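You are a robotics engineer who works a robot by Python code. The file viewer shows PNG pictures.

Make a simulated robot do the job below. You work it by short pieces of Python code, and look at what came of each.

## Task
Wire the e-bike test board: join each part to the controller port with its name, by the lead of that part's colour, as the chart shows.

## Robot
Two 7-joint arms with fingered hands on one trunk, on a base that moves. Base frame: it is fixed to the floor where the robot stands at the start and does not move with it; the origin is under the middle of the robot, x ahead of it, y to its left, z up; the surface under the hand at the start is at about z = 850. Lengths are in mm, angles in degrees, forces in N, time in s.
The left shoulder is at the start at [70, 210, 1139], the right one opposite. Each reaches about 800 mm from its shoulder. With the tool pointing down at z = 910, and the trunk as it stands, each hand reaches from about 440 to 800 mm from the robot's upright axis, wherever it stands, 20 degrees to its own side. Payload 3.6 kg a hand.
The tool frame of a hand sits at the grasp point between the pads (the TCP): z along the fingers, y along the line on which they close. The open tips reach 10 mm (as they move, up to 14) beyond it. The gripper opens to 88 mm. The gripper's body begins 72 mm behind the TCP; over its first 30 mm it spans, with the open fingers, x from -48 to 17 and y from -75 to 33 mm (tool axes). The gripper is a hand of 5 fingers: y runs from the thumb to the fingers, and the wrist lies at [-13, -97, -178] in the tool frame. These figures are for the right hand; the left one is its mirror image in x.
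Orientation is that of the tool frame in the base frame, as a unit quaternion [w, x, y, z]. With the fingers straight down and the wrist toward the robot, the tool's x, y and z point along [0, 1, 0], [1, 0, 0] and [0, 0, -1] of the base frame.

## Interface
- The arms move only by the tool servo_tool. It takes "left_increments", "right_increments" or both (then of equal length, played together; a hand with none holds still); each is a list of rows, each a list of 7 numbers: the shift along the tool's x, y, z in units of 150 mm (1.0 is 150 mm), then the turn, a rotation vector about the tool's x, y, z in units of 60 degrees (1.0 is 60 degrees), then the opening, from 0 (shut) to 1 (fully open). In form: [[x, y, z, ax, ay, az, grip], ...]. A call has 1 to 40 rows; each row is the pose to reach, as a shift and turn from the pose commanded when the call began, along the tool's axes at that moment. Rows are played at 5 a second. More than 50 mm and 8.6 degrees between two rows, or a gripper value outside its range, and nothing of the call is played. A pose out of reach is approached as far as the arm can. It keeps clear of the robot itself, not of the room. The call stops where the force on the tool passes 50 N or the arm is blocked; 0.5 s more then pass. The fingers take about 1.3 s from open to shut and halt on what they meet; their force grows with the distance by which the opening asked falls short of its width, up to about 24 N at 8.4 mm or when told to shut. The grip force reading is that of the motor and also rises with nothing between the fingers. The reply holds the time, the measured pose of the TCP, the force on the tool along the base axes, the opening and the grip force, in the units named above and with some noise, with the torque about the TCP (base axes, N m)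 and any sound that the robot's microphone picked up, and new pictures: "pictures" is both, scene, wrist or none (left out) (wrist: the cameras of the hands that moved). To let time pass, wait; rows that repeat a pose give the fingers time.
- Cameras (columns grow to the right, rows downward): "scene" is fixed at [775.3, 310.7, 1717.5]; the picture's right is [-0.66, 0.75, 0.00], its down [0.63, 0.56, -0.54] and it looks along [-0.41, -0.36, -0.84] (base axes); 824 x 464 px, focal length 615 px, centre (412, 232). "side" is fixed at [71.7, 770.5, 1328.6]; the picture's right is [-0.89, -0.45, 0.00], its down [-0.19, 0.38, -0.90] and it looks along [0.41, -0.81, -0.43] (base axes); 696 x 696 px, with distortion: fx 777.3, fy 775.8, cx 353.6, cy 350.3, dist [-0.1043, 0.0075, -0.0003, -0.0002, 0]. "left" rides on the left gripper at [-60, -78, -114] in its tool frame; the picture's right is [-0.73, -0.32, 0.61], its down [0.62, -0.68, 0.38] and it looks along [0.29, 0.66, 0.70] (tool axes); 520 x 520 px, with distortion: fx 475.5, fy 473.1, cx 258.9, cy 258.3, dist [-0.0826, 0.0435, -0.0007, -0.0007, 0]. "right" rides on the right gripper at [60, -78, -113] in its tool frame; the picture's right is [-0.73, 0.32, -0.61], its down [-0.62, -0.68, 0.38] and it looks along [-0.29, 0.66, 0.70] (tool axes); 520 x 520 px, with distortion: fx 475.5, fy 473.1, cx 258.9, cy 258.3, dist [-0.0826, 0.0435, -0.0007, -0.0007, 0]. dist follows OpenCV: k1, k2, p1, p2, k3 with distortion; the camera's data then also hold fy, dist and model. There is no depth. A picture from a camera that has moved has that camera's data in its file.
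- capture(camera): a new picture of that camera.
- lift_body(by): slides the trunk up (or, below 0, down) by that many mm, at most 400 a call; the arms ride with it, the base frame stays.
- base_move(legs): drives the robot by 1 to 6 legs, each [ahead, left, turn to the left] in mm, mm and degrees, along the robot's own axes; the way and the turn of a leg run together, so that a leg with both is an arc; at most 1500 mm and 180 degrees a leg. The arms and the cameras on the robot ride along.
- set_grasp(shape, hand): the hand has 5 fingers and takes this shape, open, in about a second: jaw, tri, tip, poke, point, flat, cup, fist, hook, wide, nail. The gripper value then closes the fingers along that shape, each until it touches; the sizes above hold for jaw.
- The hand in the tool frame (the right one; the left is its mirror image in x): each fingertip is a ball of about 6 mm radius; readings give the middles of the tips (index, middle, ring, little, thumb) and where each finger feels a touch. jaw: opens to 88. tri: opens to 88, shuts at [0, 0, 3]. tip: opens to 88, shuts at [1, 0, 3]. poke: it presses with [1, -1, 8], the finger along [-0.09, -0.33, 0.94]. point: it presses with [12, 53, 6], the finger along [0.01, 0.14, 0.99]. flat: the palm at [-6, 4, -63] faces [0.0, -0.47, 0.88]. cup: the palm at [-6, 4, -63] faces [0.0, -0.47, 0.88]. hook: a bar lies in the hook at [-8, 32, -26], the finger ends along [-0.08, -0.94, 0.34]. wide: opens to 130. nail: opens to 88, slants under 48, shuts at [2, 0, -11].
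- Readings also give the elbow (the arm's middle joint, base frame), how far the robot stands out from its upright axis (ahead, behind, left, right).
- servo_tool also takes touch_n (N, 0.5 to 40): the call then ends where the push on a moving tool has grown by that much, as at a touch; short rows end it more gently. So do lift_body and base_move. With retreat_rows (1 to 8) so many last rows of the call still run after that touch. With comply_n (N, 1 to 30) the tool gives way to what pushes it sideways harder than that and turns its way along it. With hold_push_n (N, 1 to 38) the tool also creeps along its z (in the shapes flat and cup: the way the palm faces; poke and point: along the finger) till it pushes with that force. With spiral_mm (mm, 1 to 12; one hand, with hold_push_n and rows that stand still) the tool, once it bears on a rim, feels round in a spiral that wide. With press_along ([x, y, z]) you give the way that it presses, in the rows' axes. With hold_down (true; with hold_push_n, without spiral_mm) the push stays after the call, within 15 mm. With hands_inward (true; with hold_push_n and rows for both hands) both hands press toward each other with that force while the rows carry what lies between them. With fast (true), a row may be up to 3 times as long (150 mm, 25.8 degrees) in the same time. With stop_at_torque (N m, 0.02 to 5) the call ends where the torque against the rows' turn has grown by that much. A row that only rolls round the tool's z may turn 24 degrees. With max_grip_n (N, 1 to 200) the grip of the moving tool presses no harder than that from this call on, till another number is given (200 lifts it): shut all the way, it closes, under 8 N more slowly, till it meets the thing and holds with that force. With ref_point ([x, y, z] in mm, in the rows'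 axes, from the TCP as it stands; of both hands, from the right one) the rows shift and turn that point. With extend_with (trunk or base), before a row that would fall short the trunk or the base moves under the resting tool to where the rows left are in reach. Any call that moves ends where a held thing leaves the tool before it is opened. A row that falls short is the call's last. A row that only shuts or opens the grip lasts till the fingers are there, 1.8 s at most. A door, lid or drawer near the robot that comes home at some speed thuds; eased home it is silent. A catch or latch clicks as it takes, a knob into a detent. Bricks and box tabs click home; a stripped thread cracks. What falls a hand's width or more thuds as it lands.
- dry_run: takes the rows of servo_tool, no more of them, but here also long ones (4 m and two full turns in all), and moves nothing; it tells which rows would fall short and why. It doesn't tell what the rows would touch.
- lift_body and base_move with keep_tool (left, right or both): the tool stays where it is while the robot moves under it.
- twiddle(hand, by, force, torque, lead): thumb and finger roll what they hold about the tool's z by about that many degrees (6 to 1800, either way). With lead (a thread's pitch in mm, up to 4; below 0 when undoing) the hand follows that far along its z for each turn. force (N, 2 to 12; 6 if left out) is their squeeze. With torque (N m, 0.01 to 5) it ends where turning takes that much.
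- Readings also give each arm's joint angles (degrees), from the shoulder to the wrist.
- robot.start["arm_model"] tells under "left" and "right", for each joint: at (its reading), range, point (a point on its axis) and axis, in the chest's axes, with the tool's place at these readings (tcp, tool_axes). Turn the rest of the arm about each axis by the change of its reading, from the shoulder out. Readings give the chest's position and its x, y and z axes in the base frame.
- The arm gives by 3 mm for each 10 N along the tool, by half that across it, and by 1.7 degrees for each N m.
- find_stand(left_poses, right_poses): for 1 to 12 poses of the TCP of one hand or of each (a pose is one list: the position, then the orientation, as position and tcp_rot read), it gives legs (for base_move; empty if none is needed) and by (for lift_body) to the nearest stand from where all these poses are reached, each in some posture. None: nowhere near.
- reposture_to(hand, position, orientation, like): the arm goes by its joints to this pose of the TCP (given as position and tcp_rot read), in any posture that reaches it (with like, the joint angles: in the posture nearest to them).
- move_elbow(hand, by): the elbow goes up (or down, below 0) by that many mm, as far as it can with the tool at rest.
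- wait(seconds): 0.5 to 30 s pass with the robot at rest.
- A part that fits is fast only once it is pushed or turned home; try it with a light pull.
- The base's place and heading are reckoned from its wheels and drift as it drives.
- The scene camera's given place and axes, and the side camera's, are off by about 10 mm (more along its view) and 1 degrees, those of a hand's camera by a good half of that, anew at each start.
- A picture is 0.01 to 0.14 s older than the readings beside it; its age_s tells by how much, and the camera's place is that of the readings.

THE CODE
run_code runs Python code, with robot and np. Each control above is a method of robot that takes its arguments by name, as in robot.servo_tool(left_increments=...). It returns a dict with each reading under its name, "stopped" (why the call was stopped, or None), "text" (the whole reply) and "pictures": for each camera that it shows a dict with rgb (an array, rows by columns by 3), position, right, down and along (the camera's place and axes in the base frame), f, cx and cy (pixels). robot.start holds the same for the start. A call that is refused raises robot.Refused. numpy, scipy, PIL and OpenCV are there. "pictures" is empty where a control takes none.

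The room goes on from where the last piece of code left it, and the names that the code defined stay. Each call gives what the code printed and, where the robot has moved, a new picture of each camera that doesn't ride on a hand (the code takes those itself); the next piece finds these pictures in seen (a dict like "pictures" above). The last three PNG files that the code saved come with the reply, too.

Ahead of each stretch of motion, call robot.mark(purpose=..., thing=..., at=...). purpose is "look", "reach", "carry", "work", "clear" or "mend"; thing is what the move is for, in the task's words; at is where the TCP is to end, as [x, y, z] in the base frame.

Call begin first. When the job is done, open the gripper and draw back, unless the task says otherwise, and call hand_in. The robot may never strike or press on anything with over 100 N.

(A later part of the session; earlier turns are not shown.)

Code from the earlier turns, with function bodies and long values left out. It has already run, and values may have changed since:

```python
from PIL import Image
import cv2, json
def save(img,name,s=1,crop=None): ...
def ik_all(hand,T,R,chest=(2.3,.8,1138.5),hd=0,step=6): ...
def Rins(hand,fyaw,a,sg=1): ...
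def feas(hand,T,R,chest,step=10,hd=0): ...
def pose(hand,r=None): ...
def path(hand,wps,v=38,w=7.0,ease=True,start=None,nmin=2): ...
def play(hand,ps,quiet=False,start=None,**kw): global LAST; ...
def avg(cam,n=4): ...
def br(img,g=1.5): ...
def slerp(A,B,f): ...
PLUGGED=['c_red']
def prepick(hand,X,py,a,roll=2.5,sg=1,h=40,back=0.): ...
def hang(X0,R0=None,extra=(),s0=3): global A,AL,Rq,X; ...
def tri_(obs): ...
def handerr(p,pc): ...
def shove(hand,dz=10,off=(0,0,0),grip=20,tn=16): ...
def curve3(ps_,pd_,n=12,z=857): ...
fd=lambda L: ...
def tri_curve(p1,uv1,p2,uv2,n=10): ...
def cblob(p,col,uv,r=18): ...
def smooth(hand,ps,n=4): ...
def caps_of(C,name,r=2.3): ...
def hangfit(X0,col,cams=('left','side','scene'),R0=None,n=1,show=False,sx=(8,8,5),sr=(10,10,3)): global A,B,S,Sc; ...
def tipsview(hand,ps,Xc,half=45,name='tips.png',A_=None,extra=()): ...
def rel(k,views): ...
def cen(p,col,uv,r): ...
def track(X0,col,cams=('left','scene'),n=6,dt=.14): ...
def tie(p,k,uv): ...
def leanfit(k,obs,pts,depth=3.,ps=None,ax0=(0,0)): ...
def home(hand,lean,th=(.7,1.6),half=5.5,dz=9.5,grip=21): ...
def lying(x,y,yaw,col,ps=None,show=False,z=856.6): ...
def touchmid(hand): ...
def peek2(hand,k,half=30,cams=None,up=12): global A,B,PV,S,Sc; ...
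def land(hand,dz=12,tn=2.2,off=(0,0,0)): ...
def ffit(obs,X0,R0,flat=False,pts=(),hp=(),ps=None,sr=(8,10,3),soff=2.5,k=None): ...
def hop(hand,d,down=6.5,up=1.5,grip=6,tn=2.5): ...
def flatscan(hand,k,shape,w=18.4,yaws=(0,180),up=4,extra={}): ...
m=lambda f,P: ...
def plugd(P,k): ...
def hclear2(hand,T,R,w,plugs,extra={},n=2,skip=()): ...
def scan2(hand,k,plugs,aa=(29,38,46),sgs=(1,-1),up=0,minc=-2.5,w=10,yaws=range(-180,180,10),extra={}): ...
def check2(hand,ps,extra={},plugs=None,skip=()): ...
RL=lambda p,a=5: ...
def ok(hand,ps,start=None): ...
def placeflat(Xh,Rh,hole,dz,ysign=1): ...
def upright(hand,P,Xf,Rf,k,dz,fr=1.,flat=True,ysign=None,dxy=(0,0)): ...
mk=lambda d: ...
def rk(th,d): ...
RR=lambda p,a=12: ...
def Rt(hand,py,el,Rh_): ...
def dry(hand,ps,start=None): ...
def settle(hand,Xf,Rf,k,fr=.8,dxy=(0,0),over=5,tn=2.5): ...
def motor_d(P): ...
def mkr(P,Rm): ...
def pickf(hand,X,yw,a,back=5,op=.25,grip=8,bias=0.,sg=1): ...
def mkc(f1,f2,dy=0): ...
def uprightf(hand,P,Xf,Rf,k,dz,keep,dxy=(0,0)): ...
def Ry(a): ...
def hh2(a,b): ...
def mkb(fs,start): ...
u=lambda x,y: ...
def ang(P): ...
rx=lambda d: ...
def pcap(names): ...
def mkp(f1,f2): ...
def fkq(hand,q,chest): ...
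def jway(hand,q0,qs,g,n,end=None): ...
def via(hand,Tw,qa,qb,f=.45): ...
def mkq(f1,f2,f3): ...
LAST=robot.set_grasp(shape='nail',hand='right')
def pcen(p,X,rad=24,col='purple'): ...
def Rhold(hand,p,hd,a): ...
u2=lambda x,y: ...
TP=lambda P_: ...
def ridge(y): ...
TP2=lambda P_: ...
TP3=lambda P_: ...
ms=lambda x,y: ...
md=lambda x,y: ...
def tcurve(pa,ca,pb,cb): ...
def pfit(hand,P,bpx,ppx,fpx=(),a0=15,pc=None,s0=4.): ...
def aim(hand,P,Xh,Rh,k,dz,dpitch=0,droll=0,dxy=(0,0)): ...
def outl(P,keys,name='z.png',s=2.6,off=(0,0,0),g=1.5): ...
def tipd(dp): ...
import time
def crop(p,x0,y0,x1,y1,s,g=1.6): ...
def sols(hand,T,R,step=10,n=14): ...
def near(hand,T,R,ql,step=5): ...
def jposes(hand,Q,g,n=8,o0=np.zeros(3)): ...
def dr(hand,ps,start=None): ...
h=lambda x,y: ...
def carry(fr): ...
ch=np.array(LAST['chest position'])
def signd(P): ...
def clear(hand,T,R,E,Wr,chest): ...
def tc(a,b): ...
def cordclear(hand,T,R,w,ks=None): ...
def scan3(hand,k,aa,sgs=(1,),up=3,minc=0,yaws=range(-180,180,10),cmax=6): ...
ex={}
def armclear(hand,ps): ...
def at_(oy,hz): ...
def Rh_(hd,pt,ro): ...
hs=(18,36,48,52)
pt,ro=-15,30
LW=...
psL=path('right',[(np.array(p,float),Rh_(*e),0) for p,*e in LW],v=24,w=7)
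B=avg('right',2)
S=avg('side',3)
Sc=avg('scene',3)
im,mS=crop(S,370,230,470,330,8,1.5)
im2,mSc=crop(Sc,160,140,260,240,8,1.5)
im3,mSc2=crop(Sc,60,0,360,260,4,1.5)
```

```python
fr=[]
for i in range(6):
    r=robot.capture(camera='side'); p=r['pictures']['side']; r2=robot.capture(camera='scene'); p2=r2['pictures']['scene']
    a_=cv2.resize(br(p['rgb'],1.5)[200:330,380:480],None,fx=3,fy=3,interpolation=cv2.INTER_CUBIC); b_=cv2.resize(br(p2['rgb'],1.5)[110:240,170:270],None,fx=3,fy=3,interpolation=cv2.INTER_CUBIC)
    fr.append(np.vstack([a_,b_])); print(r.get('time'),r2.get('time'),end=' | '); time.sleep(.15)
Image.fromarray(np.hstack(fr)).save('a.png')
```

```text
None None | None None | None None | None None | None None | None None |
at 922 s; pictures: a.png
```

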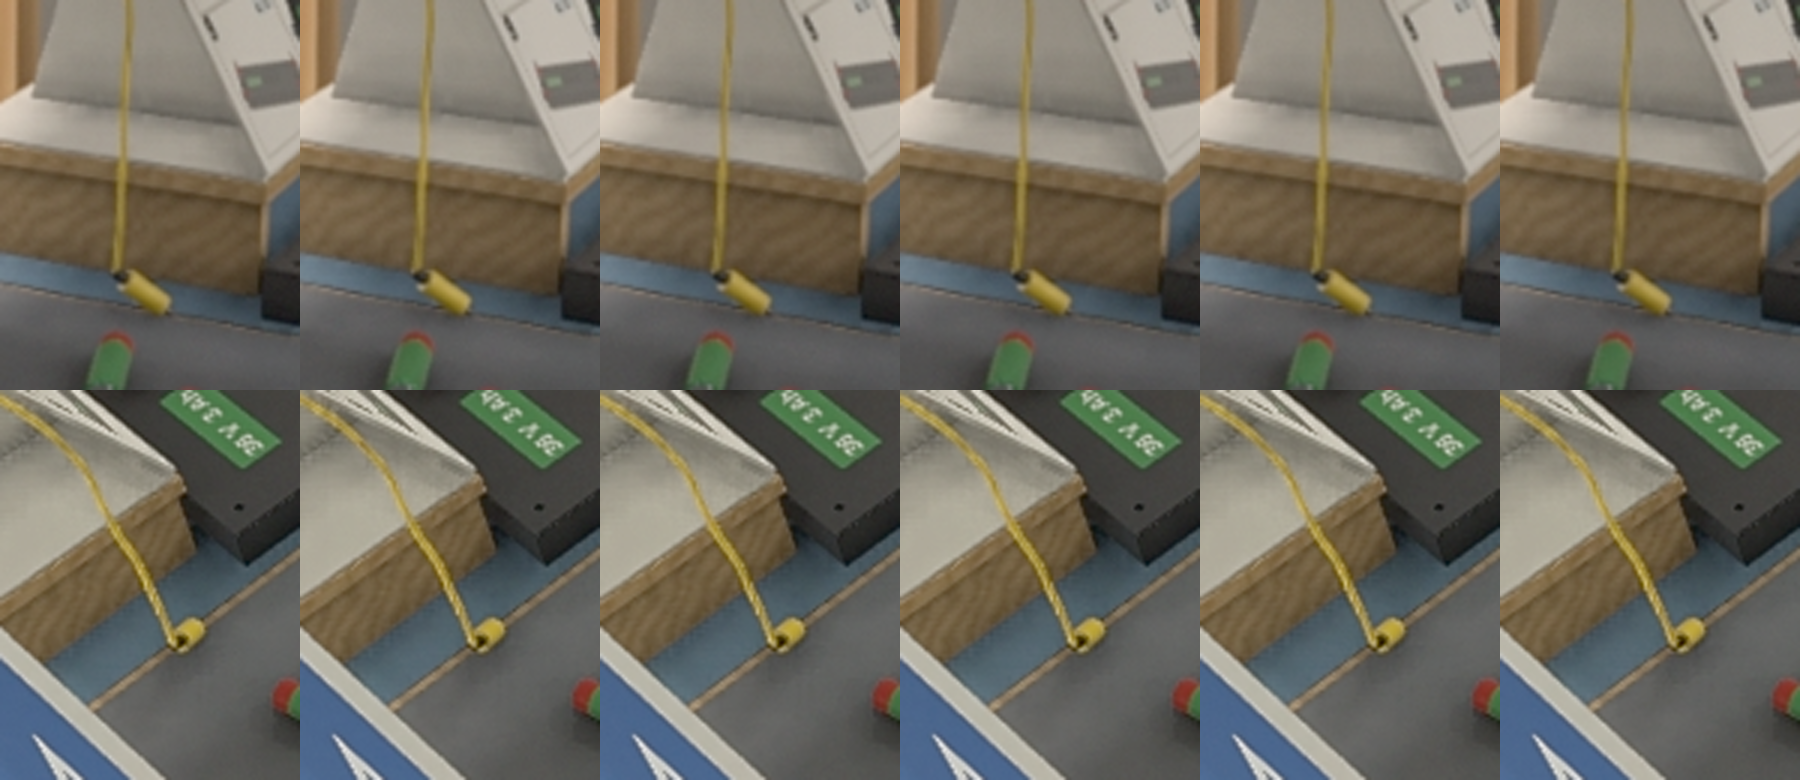

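```python
T,R=pose('right')
def trap(n1,n0):
    v=np.r_[(np.arange(n1)+.5)/n1,np.ones(n0),(np.arange(n1)[::-1]+.5)/n1]; return np.cumsum(v)/v.sum()
Ra=Rh_(35,-4,-12); Pa=np.array([486,22,1395.])
s_=np.r_[0,0,0,trap(7,2)]; zf=np.r_[np.cumsum([.1,.2,.25,.22,.15,.08]),np.ones(len(s_)-6)]
psA=[(np.r_[T[:2]+(Pa-T)[:2]*s,T[2]+(Pa[2]-T[2])*z],slerp(R,Ra,s),0) for s,z in zip(s_,zf)]
for i,dz in enumerate((4,14,28)): psA[-3+i]=(psA[-3+i][0]-[0,0,dz],psA[-3+i][1],0)
LWB=[((486,20,1335),36,-4,-13),((488,-5,1300),38,-3,-16),((488,-45,1262),42,-1,-24)]
psB=path('right',[(np.array(p,float),Rh_(*e),0) for p,*e in LWB],v=20,w=6,start=psA[-1][:2])
LWC=[((440,-70,1195),52,4,-45),((360,-85,1125),55,10,-68),((285,-95,1055),45,16,-84),((230,-100,995),28,21,-90),((205,-100,945),15,23,-90)]
psC=path('right',[(np.array(p,float),Rh_(*e),0) for p,*e in LWC],v=30,w=7,start=psB[-1][:2])
print(len(psA),len(psB),len(psC))
check2('right',psA+psB+psC,ex); ok('right',psA+psB); print(dr('right',psA[2::2]+psA[-1:]+psB+psC)[:260])
print(min(hh2(pose('left'),p) for p in psA+psB+psC))
```

```text
19 8 17
right 44 margin [23, 21, 19, 17, 15, 14, 13, 12, 11, 11, 11, 11, 12, 14, 15, 17, 18, 19, 21, 22, 23, 25, 26, 28, 30, 31, 32, 33, 34, 35, 35, 33, 33, 31, 28, 25, 22, 20, 18, 17, 18, 21, 24, 26]
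  clear [((30.7, 'pu_17', 79), 39), ((36.8, 'pu_16', 79), 38), ((38.5, 'rb', 79), 43), ((42.9, 'rb', 79), 42)]
every row is in reach
every row is in reach
232.52844112091492
at 926 s; pictures: scene, side
```

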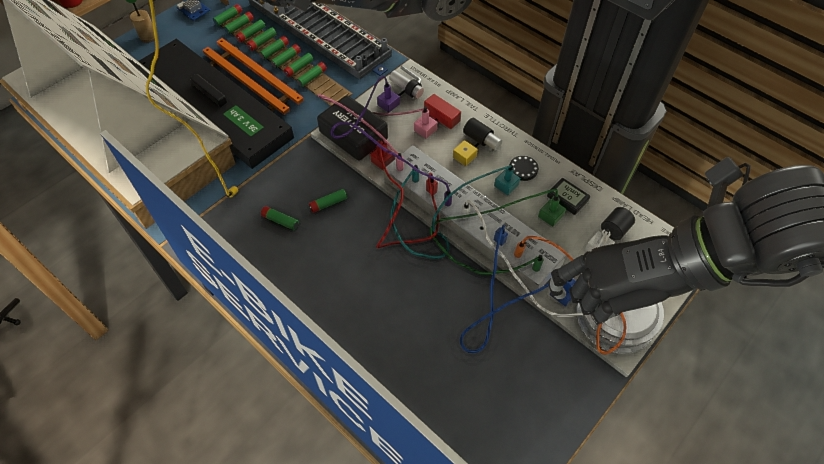

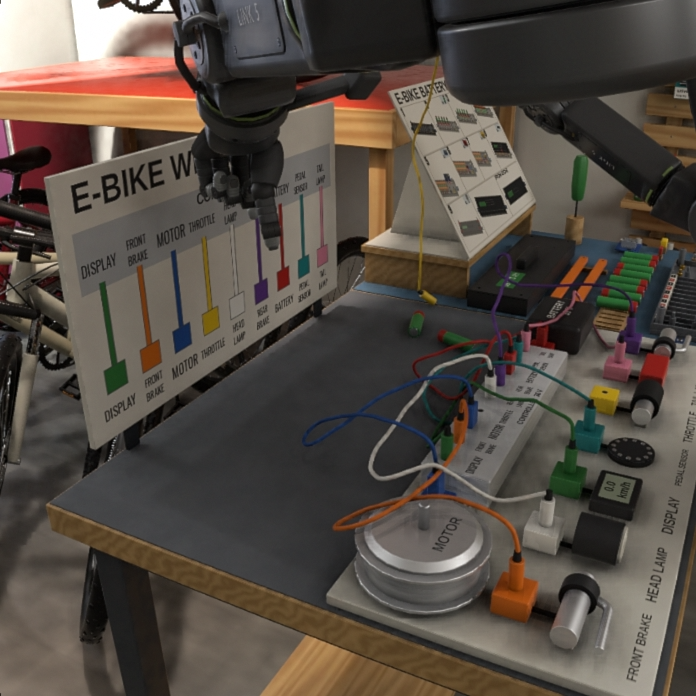

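```python
play('right',psA,max_grip_n=8)
fr=[]
for i in range(4):
    p=robot.capture(camera='side')['pictures']['side']; p2=robot.capture(camera='scene')['pictures']['scene']
    a_=cv2.resize(br(p['rgb'],1.5)[280:430,250:400],None,fx=3,fy=3,interpolation=cv2.INTER_CUBIC); b_=cv2.resize(br(p2['rgb'],1.5)[230:380,300:450],None,fx=3,fy=3,interpolation=cv2.INTER_CUBIC)
    fr.append(np.vstack([a_,b_])); time.sleep(.2)
Image.fromarray(np.hstack(fr)).save('a.png'); B=avg('right',1); save(br(B['rgb'],1.4),'b.png',1.2)
```

```text
t 934.0 right pos [484.7, 21.4, 1368.1] F [0.1, -0.1, -0.2] M [0.03, 0.02, 0.02] w 8.2 gf 3.7 q [15.5, 11.6, -30.0, 124.2, 125.9, -1.4, -117.4] chest 1383.8 stopped None
   > right_touch: [[2.8, 4.9, -10.6], -, -, -, [2.3, -8.9, -11.6]]
   > right joints allow a turn about the tool's z of: [30.0, -140.0]
at 934 s; pictures: scene, side, a.png, b.png
```

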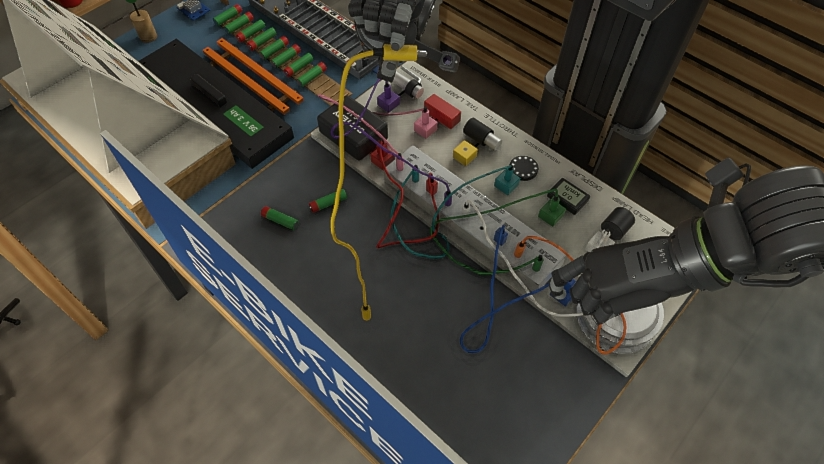

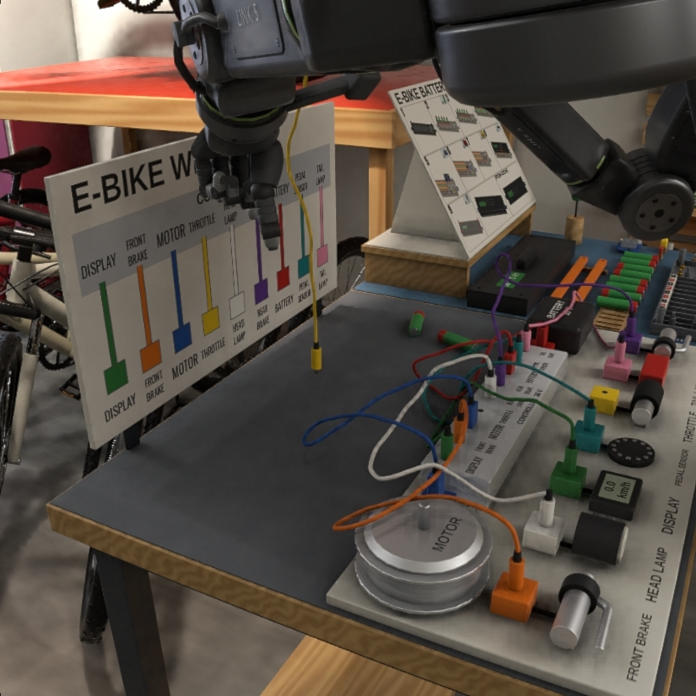

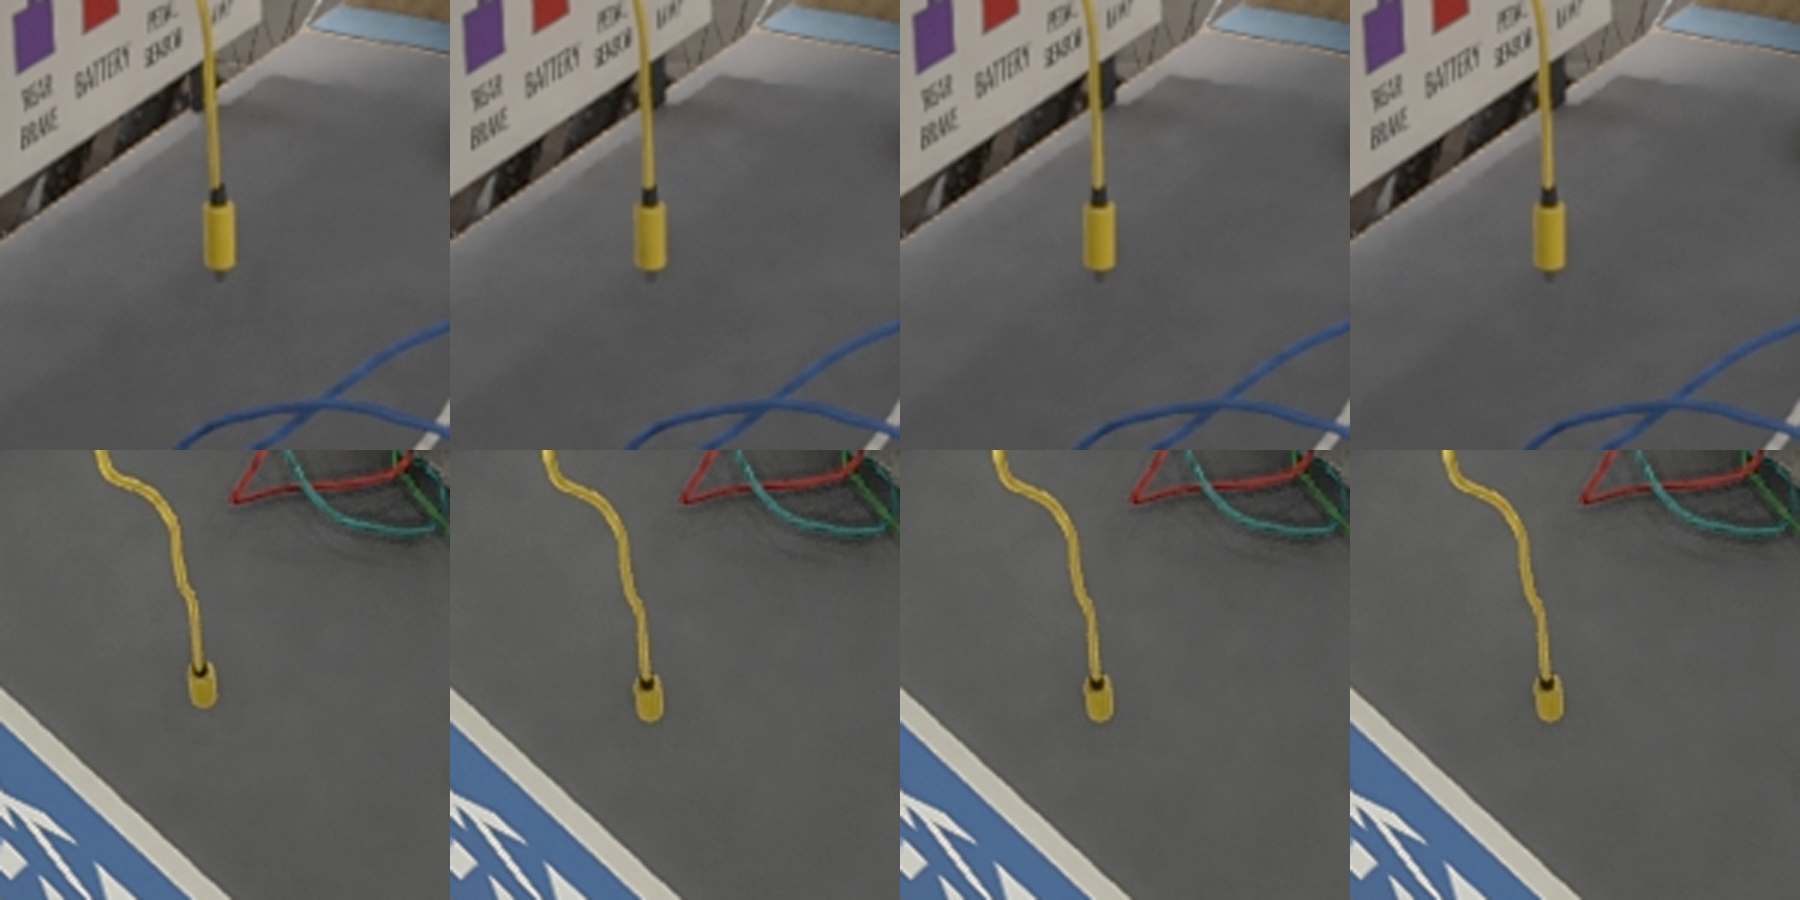

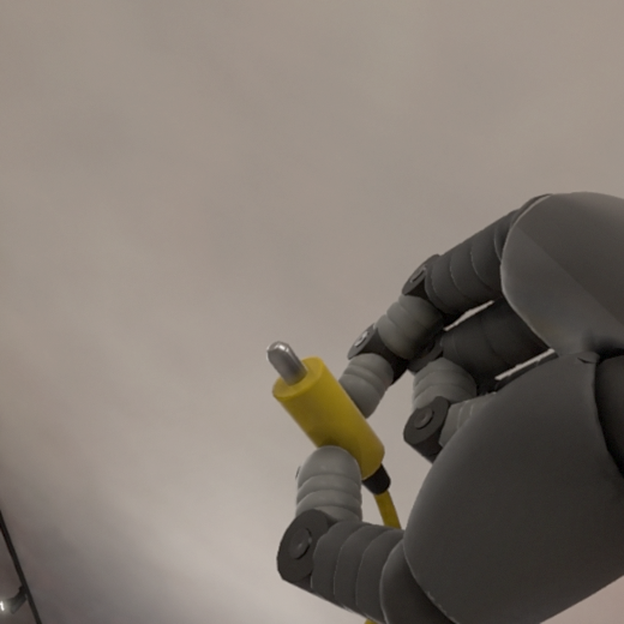

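```python
B=avg('right',2); S=avg('side',2); Sc=avg('scene',2)
im,mB=crop(B,180,250,400,470,4.5,1.5); im2,mSc=crop(Sc,320,0,480,160,6.1875,1.6); Image.fromarray(np.hstack([im,im2])).save('a.png')
print(tri_([(S,np.array([316.3,357.5])),(Sc,np.array([366.3,313.]))]))
```

```text
[526.92  -1.2  898.88]
at 934 s; pictures: a.png
```

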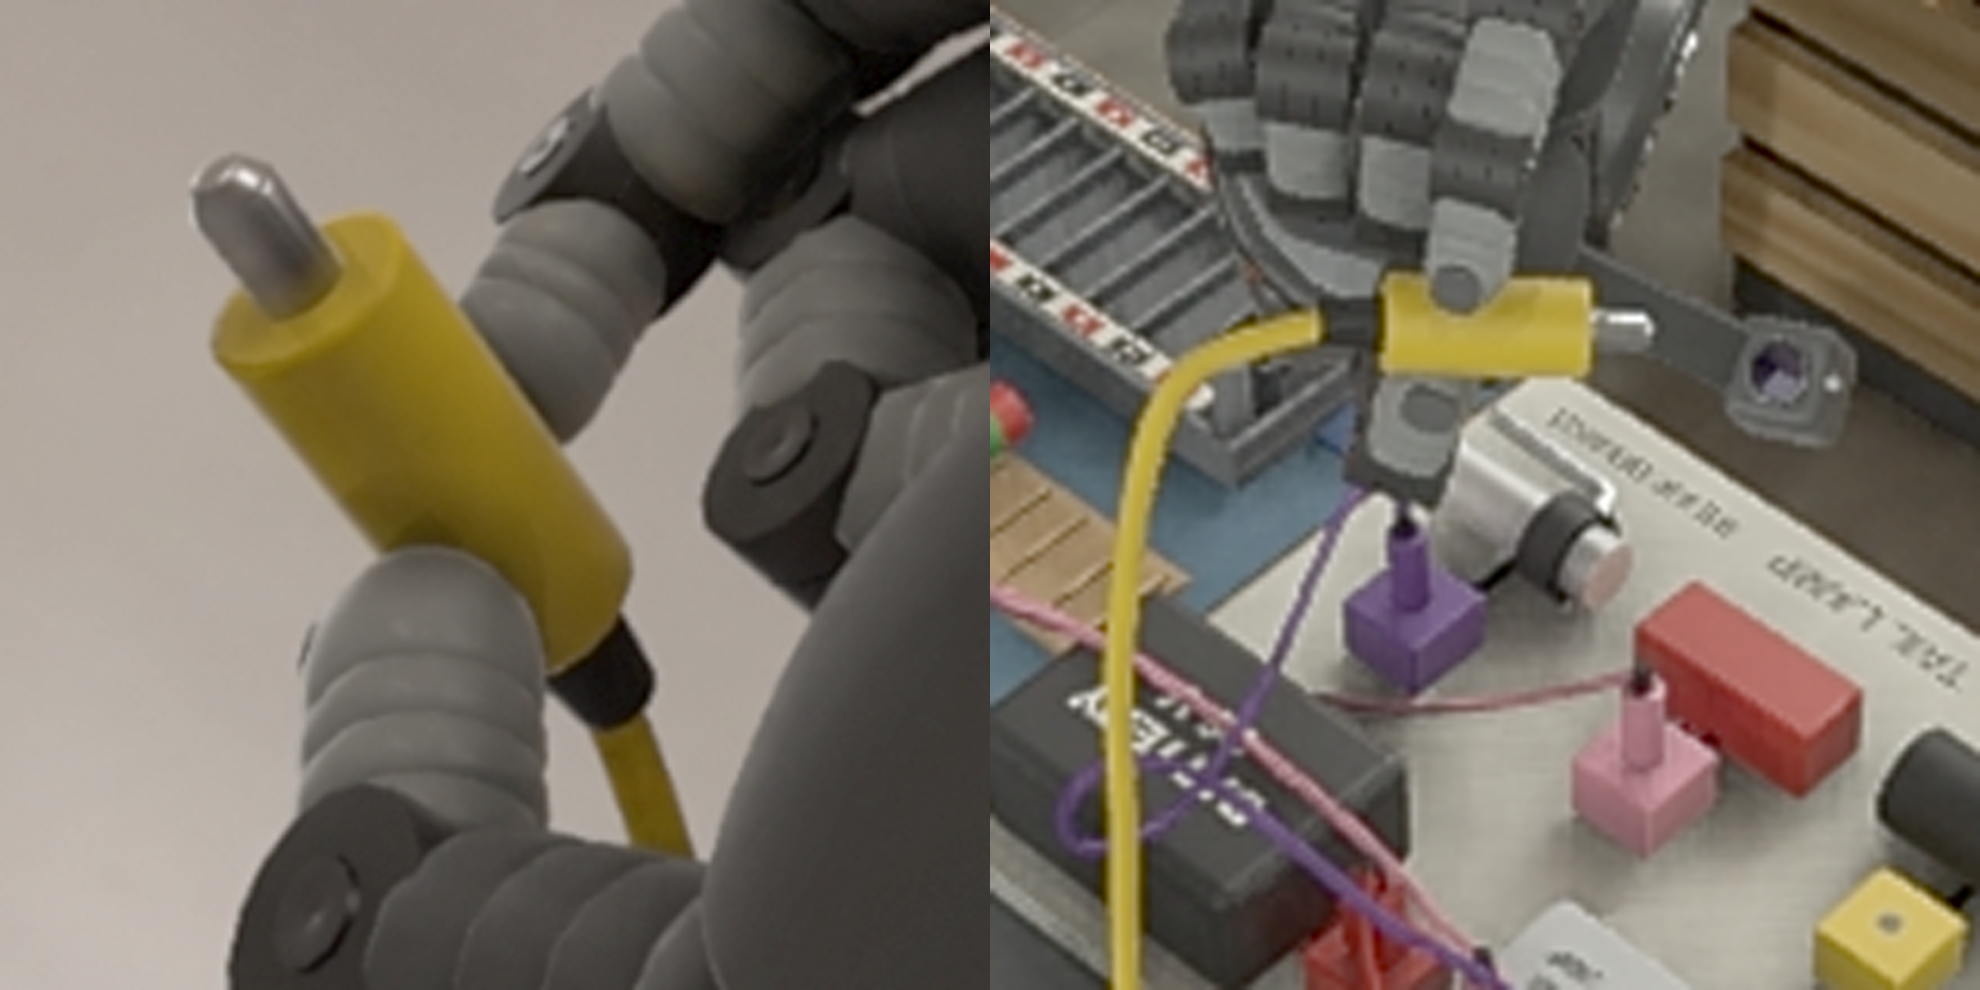

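```python
bpx=[mB(*p) for p in [(402,225),(450,295),(520,390),(580,475),(628,548),(215,358),(270,425),(330,495),(378,548)]]
ppx=[mB(*p) for p in [(275,170),(320,235),(197,222),(235,280),(215,162)]]
fpx=[mB(*p) for p in [(250,375),(300,360),(350,325),(395,270)]]
Xh,Rh=pfit('right',B,bpx,ppx,fpx,a0=-15); print(Xh,Rh[:,2])
for P in [(480,-50),(490,-110),(560,-120),(560,0),(560,70)]:
    out=[]
    for yaw in (0,30,60,90,120,150,180,210):
        T_,R_=prepick('right',P,yaw,29,2,1,-4); f=feas('right',T_,R_,ch,15); c=hclear2('right',T_,R_,22,PLUGGED,ex,1,('mat',))[0]
        out.append('%d:m%d c%d%s'%(yaw,f[0],c[0],c[1]))
    print(P,' | '.join(out))
```

```text
pfit a,tilt,s,dy,dz,scale [-15.4   3.1   5.5   1.3   0.7  -2.3] rms 0.7 axis w [-0.75  0.64 -0.16]
[  7.86  -0.67 -11.34] [ 0.96  0.05 -0.27]
(480, -50) 0:m5 c-1r1_7 | 30:m18 c7r1_6 | 60:m33 c-4pu_3 | 90:m36 c15pu_5 | 120:m36 c19r1_6 | 150:m31 c34r1_6 | 180:m-99 c28chart | 210:m-99 c-5chart
(490, -110) 0:m8 c16r1_6 | 30:m22 c5pu_3 | 60:m36 c-6pu_5 | 90:m36 c10pu_8 | 120:m36 c43cell1 | 150:m22 c54cell1 | 180:m-99 c18chart | 210:m-99 c-15chart
(560, -120) 0:m12 c61r1_6 | 30:m25 c52cell1 | 60:m36 c50chart | 90:m36 c43chart | 120:m18 c27chart | 150:m-99 c7chart | 180:m-99 c-44chart | 210:m-99 c-41chart
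(560, 0) 0:m-99 c62bl_8 | 30:m17 c63chart | 60:m31 c50chart | 90:m35 c43chart | 120:m-99 c27chart | 150:m-99 c7chart | 180:m-99 c-44chart | 210:m-99 c-41chart
(560, 70) 0:m-99 c33bl_8 | 30:m-99 c38bl_8 | 60:m16 c50chart | 90:m22 c43chart | 120:m-99 c27chart | 150:m-99 c7chart | 180:m-99 c-44chart | 210:m-99 c-41chart
at 934 s; pictures: none, as the robot has not moved
```

```python
T,R=pose('right')
psB=[(T+[-5,1,-3],R,0),(T+[-15,2,-8],R,0),(T+[-25,3,-13],R,0),(T+[-30,4,-18],R,0),(T+[-31,3,-25],R,0)]
LWB=[((460,10,1326),36,-4,-13),((474,-22,1298),38,-3,-16),((476,-52,1258),42,-1,-24)]
psB+=path('right',[(np.array(p,float),Rh_(*e),0) for p,*e in LWB],v=15,w=6,start=psB[-1][:2])
LWC=[((440,-72,1190),52,4,-45),((360,-85,1120),55,10,-68),((290,-95,1052),45,17,-84),((245,-98,995),26,23,-90),((226,-99,950),12,26,-90)]
psC=path('right',[(np.array(p,float),Rh_(*e),0) for p,*e in LWC],v=28,w=7,start=psB[-1][:2])
print(len(psB),len(psC)); check2('right',psB+psC,ex)
if ok('right',psB+psC): play('right',psB+psC[:6],max_grip_n=8)
B=avg('right',1); S=avg('side',2); Sc=avg('scene',2); save(br(B['rgb'],1.4),'b.png',1.2)
im,mSc=crop(Sc,280,60,560,380,3.5,1.6); Image.fromarray(im).save('a.png')
```

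```text
15 17
right 32 margin [19, 18, 16, 16, 16, 17, 18, 20, 21, 23, 24, 26, 28, 29, 30, 31, 33, 35, 33, 32, 32, 32, 29, 26, 23, 21, 18, 17, 17, 19, 22, 23]
  clear [((32.4, 'pu_17', 79), 27), ((37.1, 'pu_16', 79), 26), ((40.2, 'pu_8', 79), 21), ((40.8, 'pu_8', 77), 22)]
right hand would fall short: row 31, 32 (row 31: joint 7 at its end (1 is at the shoulder); short by 9.0 mm and 3.0 degrees; another posture of the arm reaches the last pose; with extend_with the robot looks for a place from which the rows are in reach)
at 934 s; pictures: scene, side, b.png, a.png
```

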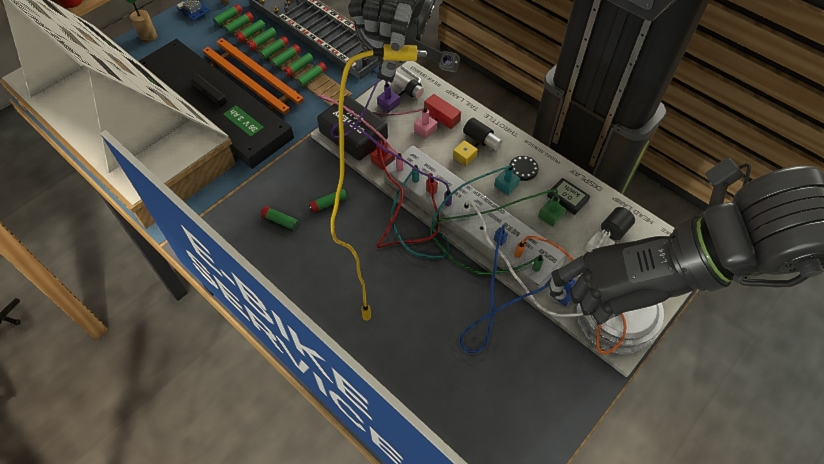

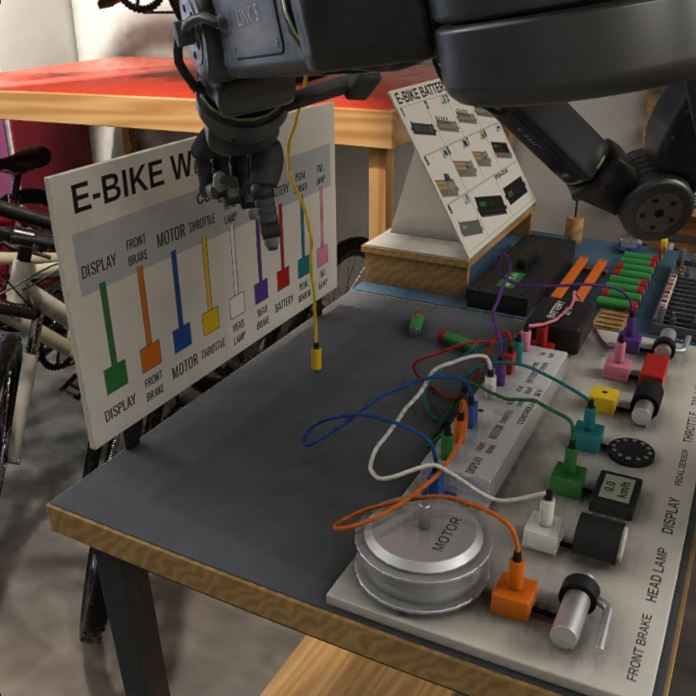

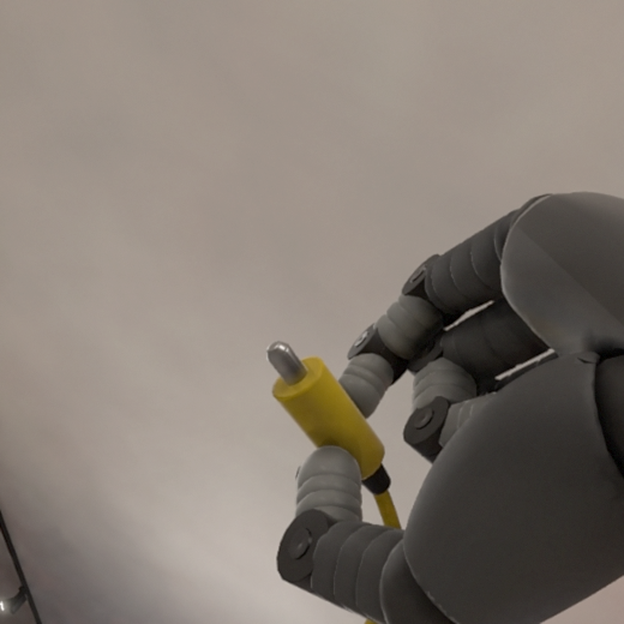

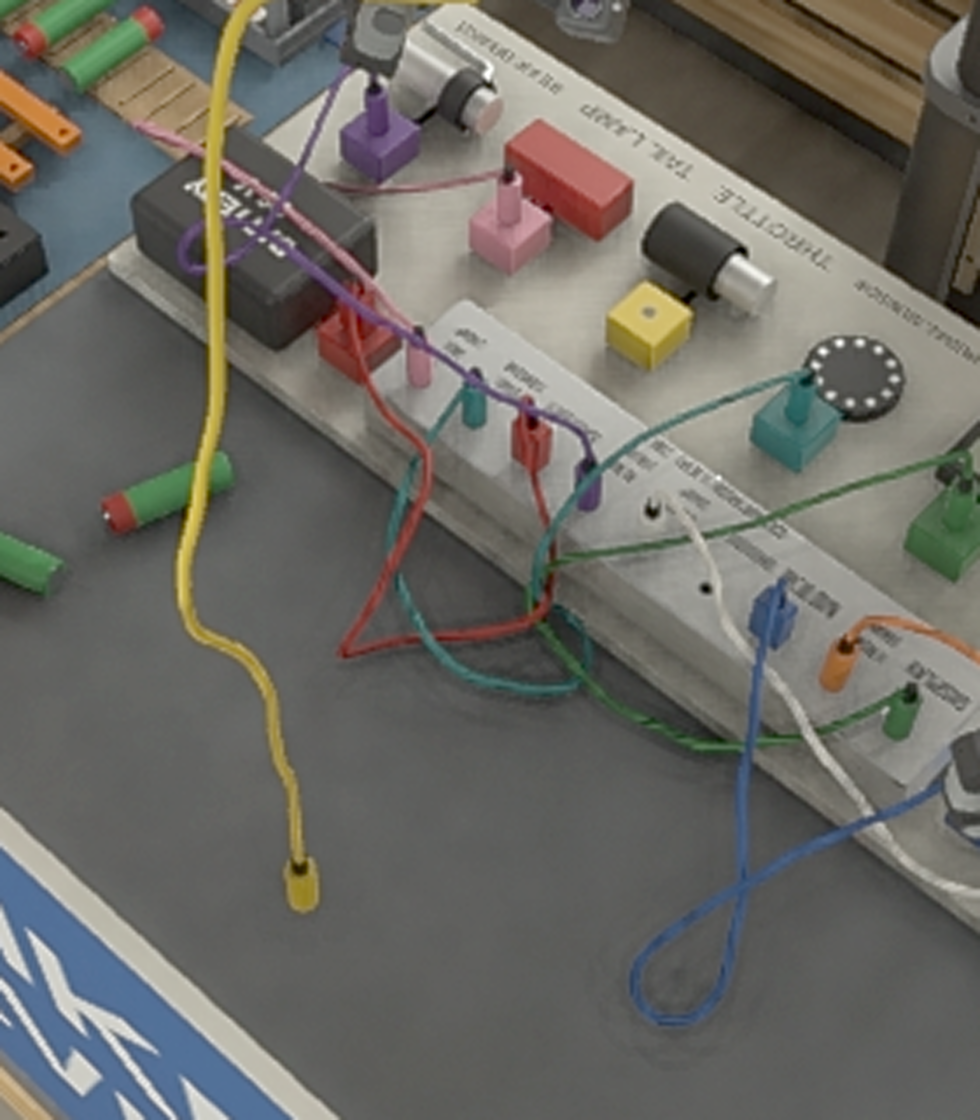

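```python
for hd,pt in ((12,26),(20,28)):
    print(hd,pt); sols('right',np.array([200,-99,905.]),Rins('right',hd,pt),15)
for hd,pt,ro in [(12,26,-90),(20,28,-90),(20,28,-86),(15,30,-90),(5,28,-90),(0,28,-90),(-8,28,-90)]:
    LWC=[((440,-72,1190),52,4,-45),((360,-85,1120),55,10,-68),((290,-95,1052),45,17,-82),((245,-98,995),(45+hd)/2,(17+pt)/2+2,(ro-84)/2),((226,-99,950),hd,pt,ro),((222,-99,898),hd,pt,ro),((187,-100,893),hd,pt,ro)]
    psC=path('right',[(np.array(p,float),Rh_(*e),0) for p,*e in LWC],v=28,w=7,start=psB[-1][:2])
    print(hd,pt,ro,len(psC),dr('right',psB+psC)[:140])
```

```text
12 26
   (10, [36, 46, -136, 110, -85, -62, 46], [184, -416, 1185])
   (31, [21, 53, -116, 110, -93, -49, 46], [129, -439, 1186])
   (31, [1, 56, -91, 110, -104, -37, 49], [70, -447, 1186])
   (31, [-20, 53, -65, 110, -120, -25, 58], [11, -440, 1186])
   (11, [-35, 46, -45, 110, -152, -16, 84], [-44, -417, 1185])
   (10, [-44, 36, -29, 110, 154, -16, 131], [-92, -381, 1183])
   (14, [-50, 25, -17, 110, 120, -25, 158], [-128, -334, 1181])
   (4, [-53, 14, -7, 110, 104, -36, 167], [-151, -279, 1179])
   (2, [-53, 2, 2, 110, 94, -49, 170], [-160, -220, 1177])
   (2, [-52, -10, 11, 110, 85, -61, 170], [-152, -161, 1174])
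   (9, [160, 127, 115, 110, -120, -25, 58], [11, -440, 1186])
   (11, [145, 134, 135, 110, -152, -16, 84], [-44, -417, 1185])
   (10, [36, 46, -136, 110, 95, 62, -134], [184, -416, 1185])
   (31, [21, 53, -116, 110, 87, 49, -134], [129, -439, 1186])
   (31, [1, 56, -91, 110, 76, 37, -131], [70, -447, 1186])
   (31, [-20, 53, -65, 110, 60, 25, -122], [11, -440, 1186])
   (31, [-35, 46, -45, 110, 28, 16, -96], [-44, -417, 1185])
   (21, [-44, 36, -29, 110, -26, 16, -49], [-92, -381, 1183])
   (16, [-50, 25, -17, 110, -60, 25, -22], [-128, -334, 1181])
   (13, [-53, 14, -7, 110, -76, 36, -13], [-151, -279, 1179])
   (12, [-53, 2, 2, 110, -86, 49, -10], [-160, -220, 1177])
   (8, [-52, -10, 11, 110, -95, 61, -10], [-152, -161, 1174])
   (9, [160, 127, 115, 110, 60, 25, -122], [11, -440, 1186])
   (11, [145, 134, 135, 110, 28, 16, -96], [-44, -417, 1185])
20 28
   (4, [43, 46, -142, 111, -88, -55, 50], [206, -419, 1203])
   (24, [29, 54, -123, 111, -96, -43, 51], [152, -445, 1202])
   (32, [9, 58, -96, 111, -108, -30, 55], [93, -456, 1199])
   (32, [-14, 57, -69, 111, -129, -19, 70], [33, -452, 1195])
   (17, [-41, 40, -30, 111, 132, -18, 155], [-73, -399, 1185])
   (1, [-47, 29, -17, 111, 109, -29, 171], [-112, -353, 1179])
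   (3, [166, 123, 111, 111, -129, -19, 70], [33, -452, 1195])
   (4, [43, 46, -142, 111, 92, 55, -130], [206, -419, 1203])
   (24, [29, 54, -123, 111, 84, 43, -129], [152, -445, 1202])
   (32, [9, 58, -96, 111, 72, 30, -125], [93, -456, 1199])
   (32, [-14, 57, -69, 111, 51, 19, -110], [33, -452, 1195])
   (32, [-31, 50, -46, 111, 3, 13, -69], [-23, -432, 1190])
   (24, [-41, 40, -30, 111, -48, 18, -25], [-73, -399, 1185])
   (18, [-47, 29, -17, 111, -71, 29, -9], [-112, -353, 1179])
   (15, [-50, 18, -7, 111, -83, 42, -4], [-138, -299, 1173])
   (15, [-51, 5, 2, 111, -92, 54, -3], [-149, -241, 1167])
   (14, [-49, -7, 11, 111, -99, 67, -5], [-144, -181, 1163])
   (3, [166, 123, 111, 111, 51, 19, -110], [33, -452, 1195])
   (12, [149, 130, 134, 111, 3, 13, -69], [-23, -432, 1190])
12 26 -90 21 right hand would fall short: row 32, 33, 34, 35, 36 (row 32: joint 7 at its end (1 is at the shoulder); short by 19.0 mm and 4.0 degrees; an
20 28 -90 20 right hand would fall short: row 32, 33, 34, 35 (row 32: joint 7 at its end (1 is at the shoulder); short by 17.0 mm and 1.0 degrees; anothe
20 28 -86 20 right hand would fall short: row 32, 33, 34, 35 (row 32: joint 7 at its end (1 is at the shoulder); short by 21.0 mm and 1.0 degrees; anothe
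15 30 -90 20 right hand would fall short: row 33, 34, 35 (row 33: joint 7 at its end (1 is at the shoulder); short by 21.0 mm and 0.0 degrees; another po
5 28 -90 21 right hand would fall short: row 33, 34, 35, 36 (row 33: joint 7 at its end (1 is at the shoulder); short by 27.0 mm and 1.0 degrees; anothe
0 28 -90 22 right hand would fall short: row 33, 34, 35, 36, 37 (row 33: joint 7 at its end (1 is at the shoulder); short by 11.0 mm and 3.0 degrees; an
-8 28 -90 23 right hand would fall short: row 33, 34, 35, 36 (row 33: joint 7 at its end (1 is at the shoulder); short by 3.0 mm and 2.0 degrees; another
at 934 s; pictures: scene, side
```

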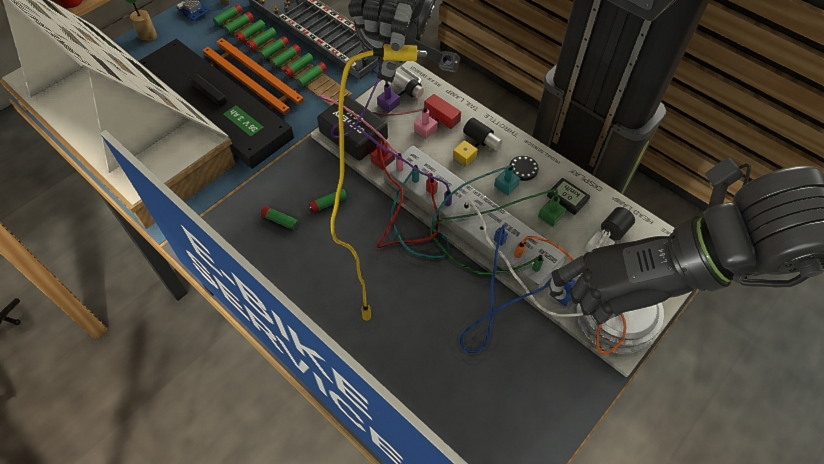

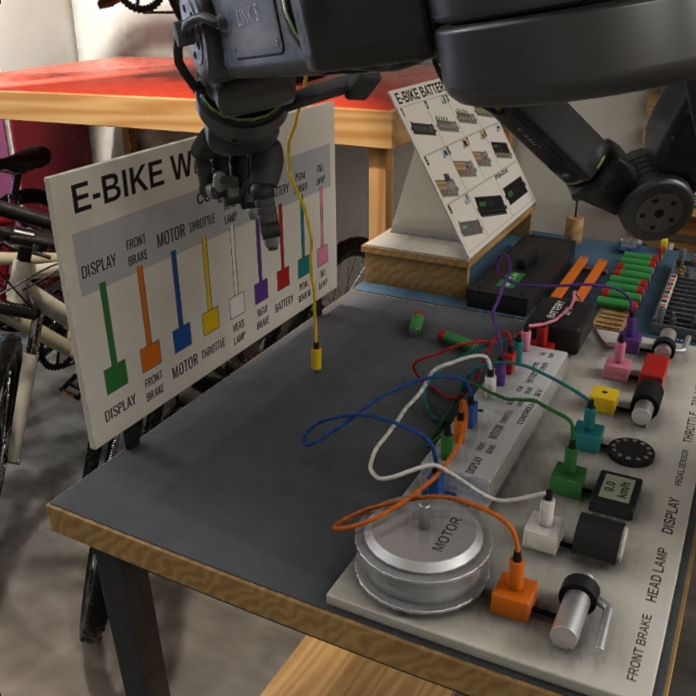

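```python
res=[]
for h1,h2,h3 in [(52,55,45),(40,42,38),(32,35,32),(65,70,55)]:
  for p1,p2,p3 in [(4,10,17),(14,22,26),(-6,0,10)]:
    LWC=[((445,-72,1190),h1,p1,-45),((368,-85,1115),h2,p2,-68),((295,-95,1048),h3,p3,-84),((248,-98,992),(h3+14)/2,(p3+27)/2,-90),((226,-99,950),14,27,-90),((222,-99,898),14,27,-90),((187,-100,893),14,27,-90)]
    psC=path('right',[(np.array(p,float),Rh_(*e),0) for p,*e in LWC],v=28,w=7,start=psB[-1][:2])
    print((h1,h2,h3),(p1,p2,p3),len(psC),dr('right',(psB+psC)[:40])[:140])
```

```text
(52, 55, 45) (4, 10, 17) 21 right hand would fall short: row 32, 33, 34, 35, 36 (row 32: joint 7 at its end (1 is at the shoulder); short by 9.0 mm and 2.0 degrees; ano
(52, 55, 45) (14, 22, 26) 21 right hand would fall short: row 33, 34, 35, 36 (row 33: joint 7 at its end (1 is at the shoulder); short by 28.0 mm and 1.0 degrees; anothe
(52, 55, 45) (-6, 0, 10) 21 right hand would fall short: row 29, 30, 31, 32, 33, 34, 35, 36 (row 29: joint 6, 7 at its end (1 is at the shoulder); short by 16.0 mm and 
(40, 42, 38) (4, 10, 17) 20 right hand would fall short: row 31, 32, 33, 34, 35 (row 31: joint 7 at its end (1 is at the shoulder); short by 12.0 mm and 2.0 degrees; an
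(40, 42, 38) (14, 22, 26) 20 right hand would fall short: row 32, 33, 34, 35 (row 32: joint 7 at its end (1 is at the shoulder); short by 27.0 mm and 1.0 degrees; anothe
(40, 42, 38) (-6, 0, 10) 20 right hand would fall short: row 28, 29, 30, 31, 32, 33, 34, 35 (row 28: joint 6, 7 at its end (1 is at the shoulder); short by 12.0 mm and 
(32, 35, 32) (4, 10, 17) 20 right hand would fall short: row 31, 32, 33, 34, 35 (row 31: joint 7 at its end (1 is at the shoulder); short by 13.0 mm and 2.0 degrees; an
(32, 35, 32) (14, 22, 26) 21 right hand would fall short: row 32, 33, 34, 35, 36 (row 32: joint 7 at its end (1 is at the shoulder); short by 3.0 mm and 0.0 degrees; ano
(32, 35, 32) (-6, 0, 10) 20 right hand would fall short: row 28, 29, 30, 31, 32, 33, 34, 35 (row 28: joint 7 at its end (1 is at the shoulder); short by 12.0 mm and 2.0
(65, 70, 55) (4, 10, 17) 23 right hand would fall short: row 34, 35, 36, 37, 38 (row 34: joint 7 at its end (1 is at the shoulder); short by 10.0 mm and 3.0 degrees; an
(65, 70, 55) (14, 22, 26) 23 right hand would fall short: row 34, 35, 36, 37, 38 (row 34: joint 7 at its end (1 is at the shoulder); short by 3.0 mm and 1.0 degrees; ano
(65, 70, 55) (-6, 0, 10) 23 right hand would fall short: row 30, 31, 32, 33, 34, 35, 36, 37, 38 (row 30: joint 6, 7 at its end (1 is at the shoulder); short by 3.0 mm a
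at 934 s; pictures: scene, side
```

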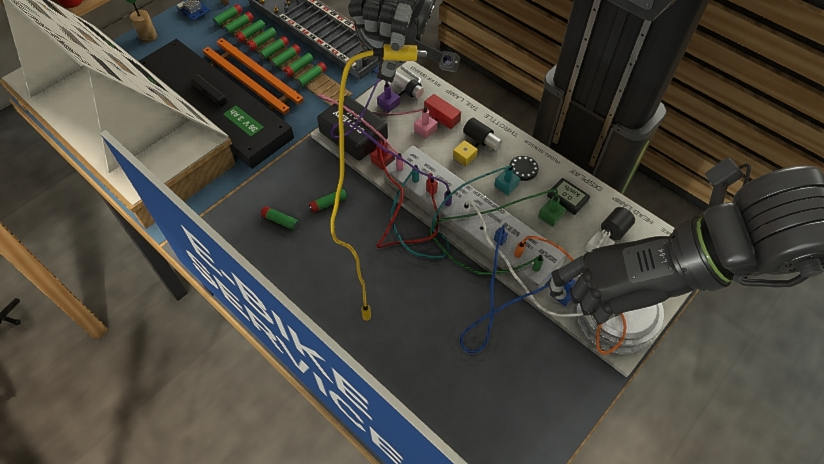

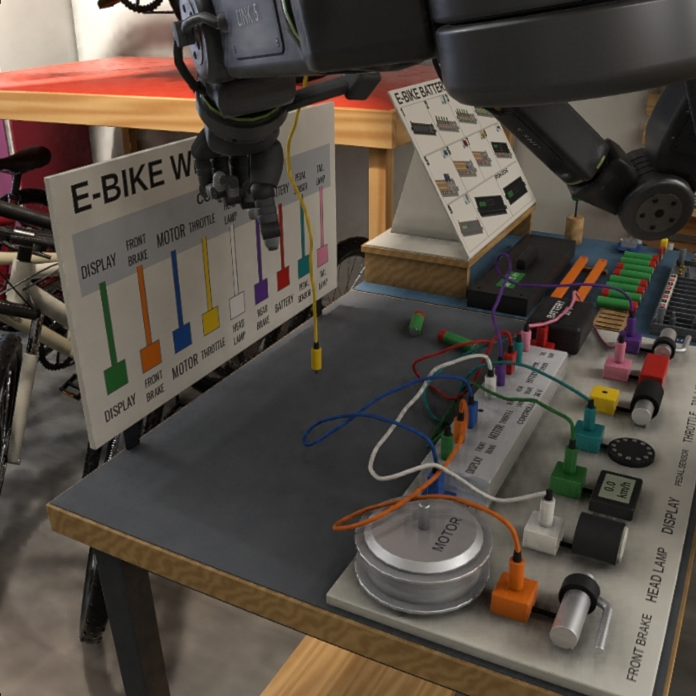

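```python
def sols2(hand,T,R,step=15):
    out=[]
    for m_,q,E,Wr in ik_all(hand,T,R,ch,0,step):
        s=min(m_,clear(hand,np.array(T),R,E,Wr,ch))
        if s>0 and q[0]<130 and q[2]<60: out.append((int(s),q.round().astype(int).tolist(),E.round().astype(int).tolist()))
    for o in sorted(out,key=lambda o:(o[1][5]>0,o[1][2])): print('  ',o)
print(LAST['right_joint angles'],LAST['right_elbow']); sols2('right',*pose('right'))
print('mid'); sols2('right',*psB[-1][:2])
print('mid2'); sols2('right',np.array([360,-85,1120.]),Rh_(55,10,-68))
```

```text
[15.5, 11.6, -30.0, 124.2, 125.9, -1.4, -117.4] [175.3, -258.4, 1095.9]
   (5, [93, 36, -118, 123, -69, -76, 122], [333, -369, 1383])
   (17, [77, 40, -100, 123, -74, -63, 117], [315, -385, 1323])
   (20, [60, 40, -82, 123, -78, -50, 113], [291, -386, 1262])
   (20, [45, 36, -64, 123, -82, -37, 110], [262, -371, 1206])
   (20, [32, 29, -50, 123, -87, -23, 107], [231, -341, 1157])
   (20, [22, 20, -38, 123, -94, -10, 108], [200, -299, 1119])
   (20, [15, 9, -28, 123, 105, -4, -98], [171, -246, 1095])
   (20, [9, -3, -20, 123, 89, -17, -89], [146, -187, 1086])
   (8, [6, -15, -13, 123, 84, -31, -90], [126, -125, 1093])
   (5, [93, 36, -118, 123, 111, 76, -58], [333, -369, 1383])
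   (17, [77, 40, -100, 123, 106, 63, -63], [315, -385, 1323])
   (20, [60, 40, -82, 123, 102, 50, -67], [291, -386, 1262])
   (20, [45, 36, -64, 123, 98, 37, -70], [262, -371, 1206])
   (20, [32, 29, -50, 123, 93, 23, -73], [231, -341, 1157])
   (20, [22, 20, -38, 123, 86, 10, -72], [200, -299, 1119])
   (20, [15, 9, -28, 123, -75, 4, 82], [171, -246, 1095])
   (20, [9, -3, -20, 123, -91, 17, 91], [146, -187, 1086])
   (8, [6, -15, -13, 123, -96, 31, 90], [126, -125, 1093])
mid
   (3, [92, 44, -137, 114, -95, -77, 137], [305, -408, 1371])
   (16, [78, 51, -117, 114, -104, -65, 139], [273, -433, 1325])
   (27, [58, 55, -93, 114, -114, -53, 144], [239, -443, 1275])
   (18, [38, 52, -68, 114, -128, -42, 153], [205, -437, 1225])
   (2, [22, 46, -47, 114, -149, -33, 169], [173, -415, 1178])
   (10, [5, 25, -20, 114, 154, -32, -142], [122, -332, 1106])
   (30, [2, 13, -10, 114, 132, -40, -125], [108, -276, 1085])
   (24, [1, 1, -1, 114, 117, -50, -115], [102, -216, 1077])
   (11, [1, -11, 7, 114, 106, -62, -109], [105, -155, 1083])
   (3, [92, 44, -137, 114, 85, 77, -43], [305, -408, 1371])
   (16, [78, 51, -117, 114, 76, 65, -41], [273, -433, 1325])
   (28, [58, 55, -93, 114, 66, 53, -36], [239, -443, 1275])
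   (30, [38, 52, -68, 114, 52, 42, -27], [205, -437, 1225])
   (30, [22, 46, -47, 114, 31, 33, -11], [173, -415, 1178])
   (30, [11, 36, -32, 114, 3, 29, 13], [144, -379, 1137])
   (30, [5, 25, -20, 114, -26, 32, 38], [122, -332, 1106])
   (30, [2, 13, -10, 114, -48, 40, 55], [108, -276, 1085])
   (24, [1, 1, -1, 114, -63, 50, 65], [102, -216, 1077])
   (11, [1, -11, 7, 114, -74, 62, 71], [105, -155, 1083])
mid2
   (13, [81, 60, -134, 113, -149, -52, 133], [236, -465, 1337])
   (8, [-4, 47, -24, 113, 138, -57, -164], [82, -428, 1166])
   (14, [-9, 36, -12, 113, 126, -66, -154], [59, -384, 1129])
   (3, [-10, 24, -2, 113, 116, -77, -147], [47, -332, 1101])
   (13, [81, 60, -134, 113, 31, 52, -47], [236, -465, 1337])
   (30, [57, 66, -104, 113, 13, 47, -31], [193, -478, 1296])
   (30, [28, 65, -68, 113, -7, 46, -13], [151, -477, 1252])
   (30, [7, 58, -41, 113, -26, 50, 3], [113, -459, 1207])
   (24, [-4, 47, -24, 113, -42, 57, 16], [82, -428, 1166])
   (14, [-9, 36, -12, 113, -54, 66, 26], [59, -384, 1129])
   (3, [-10, 24, -2, 113, -64, 77, 33], [47, -332, 1101])
at 934 s; pictures: none, as the robot has not moved
```

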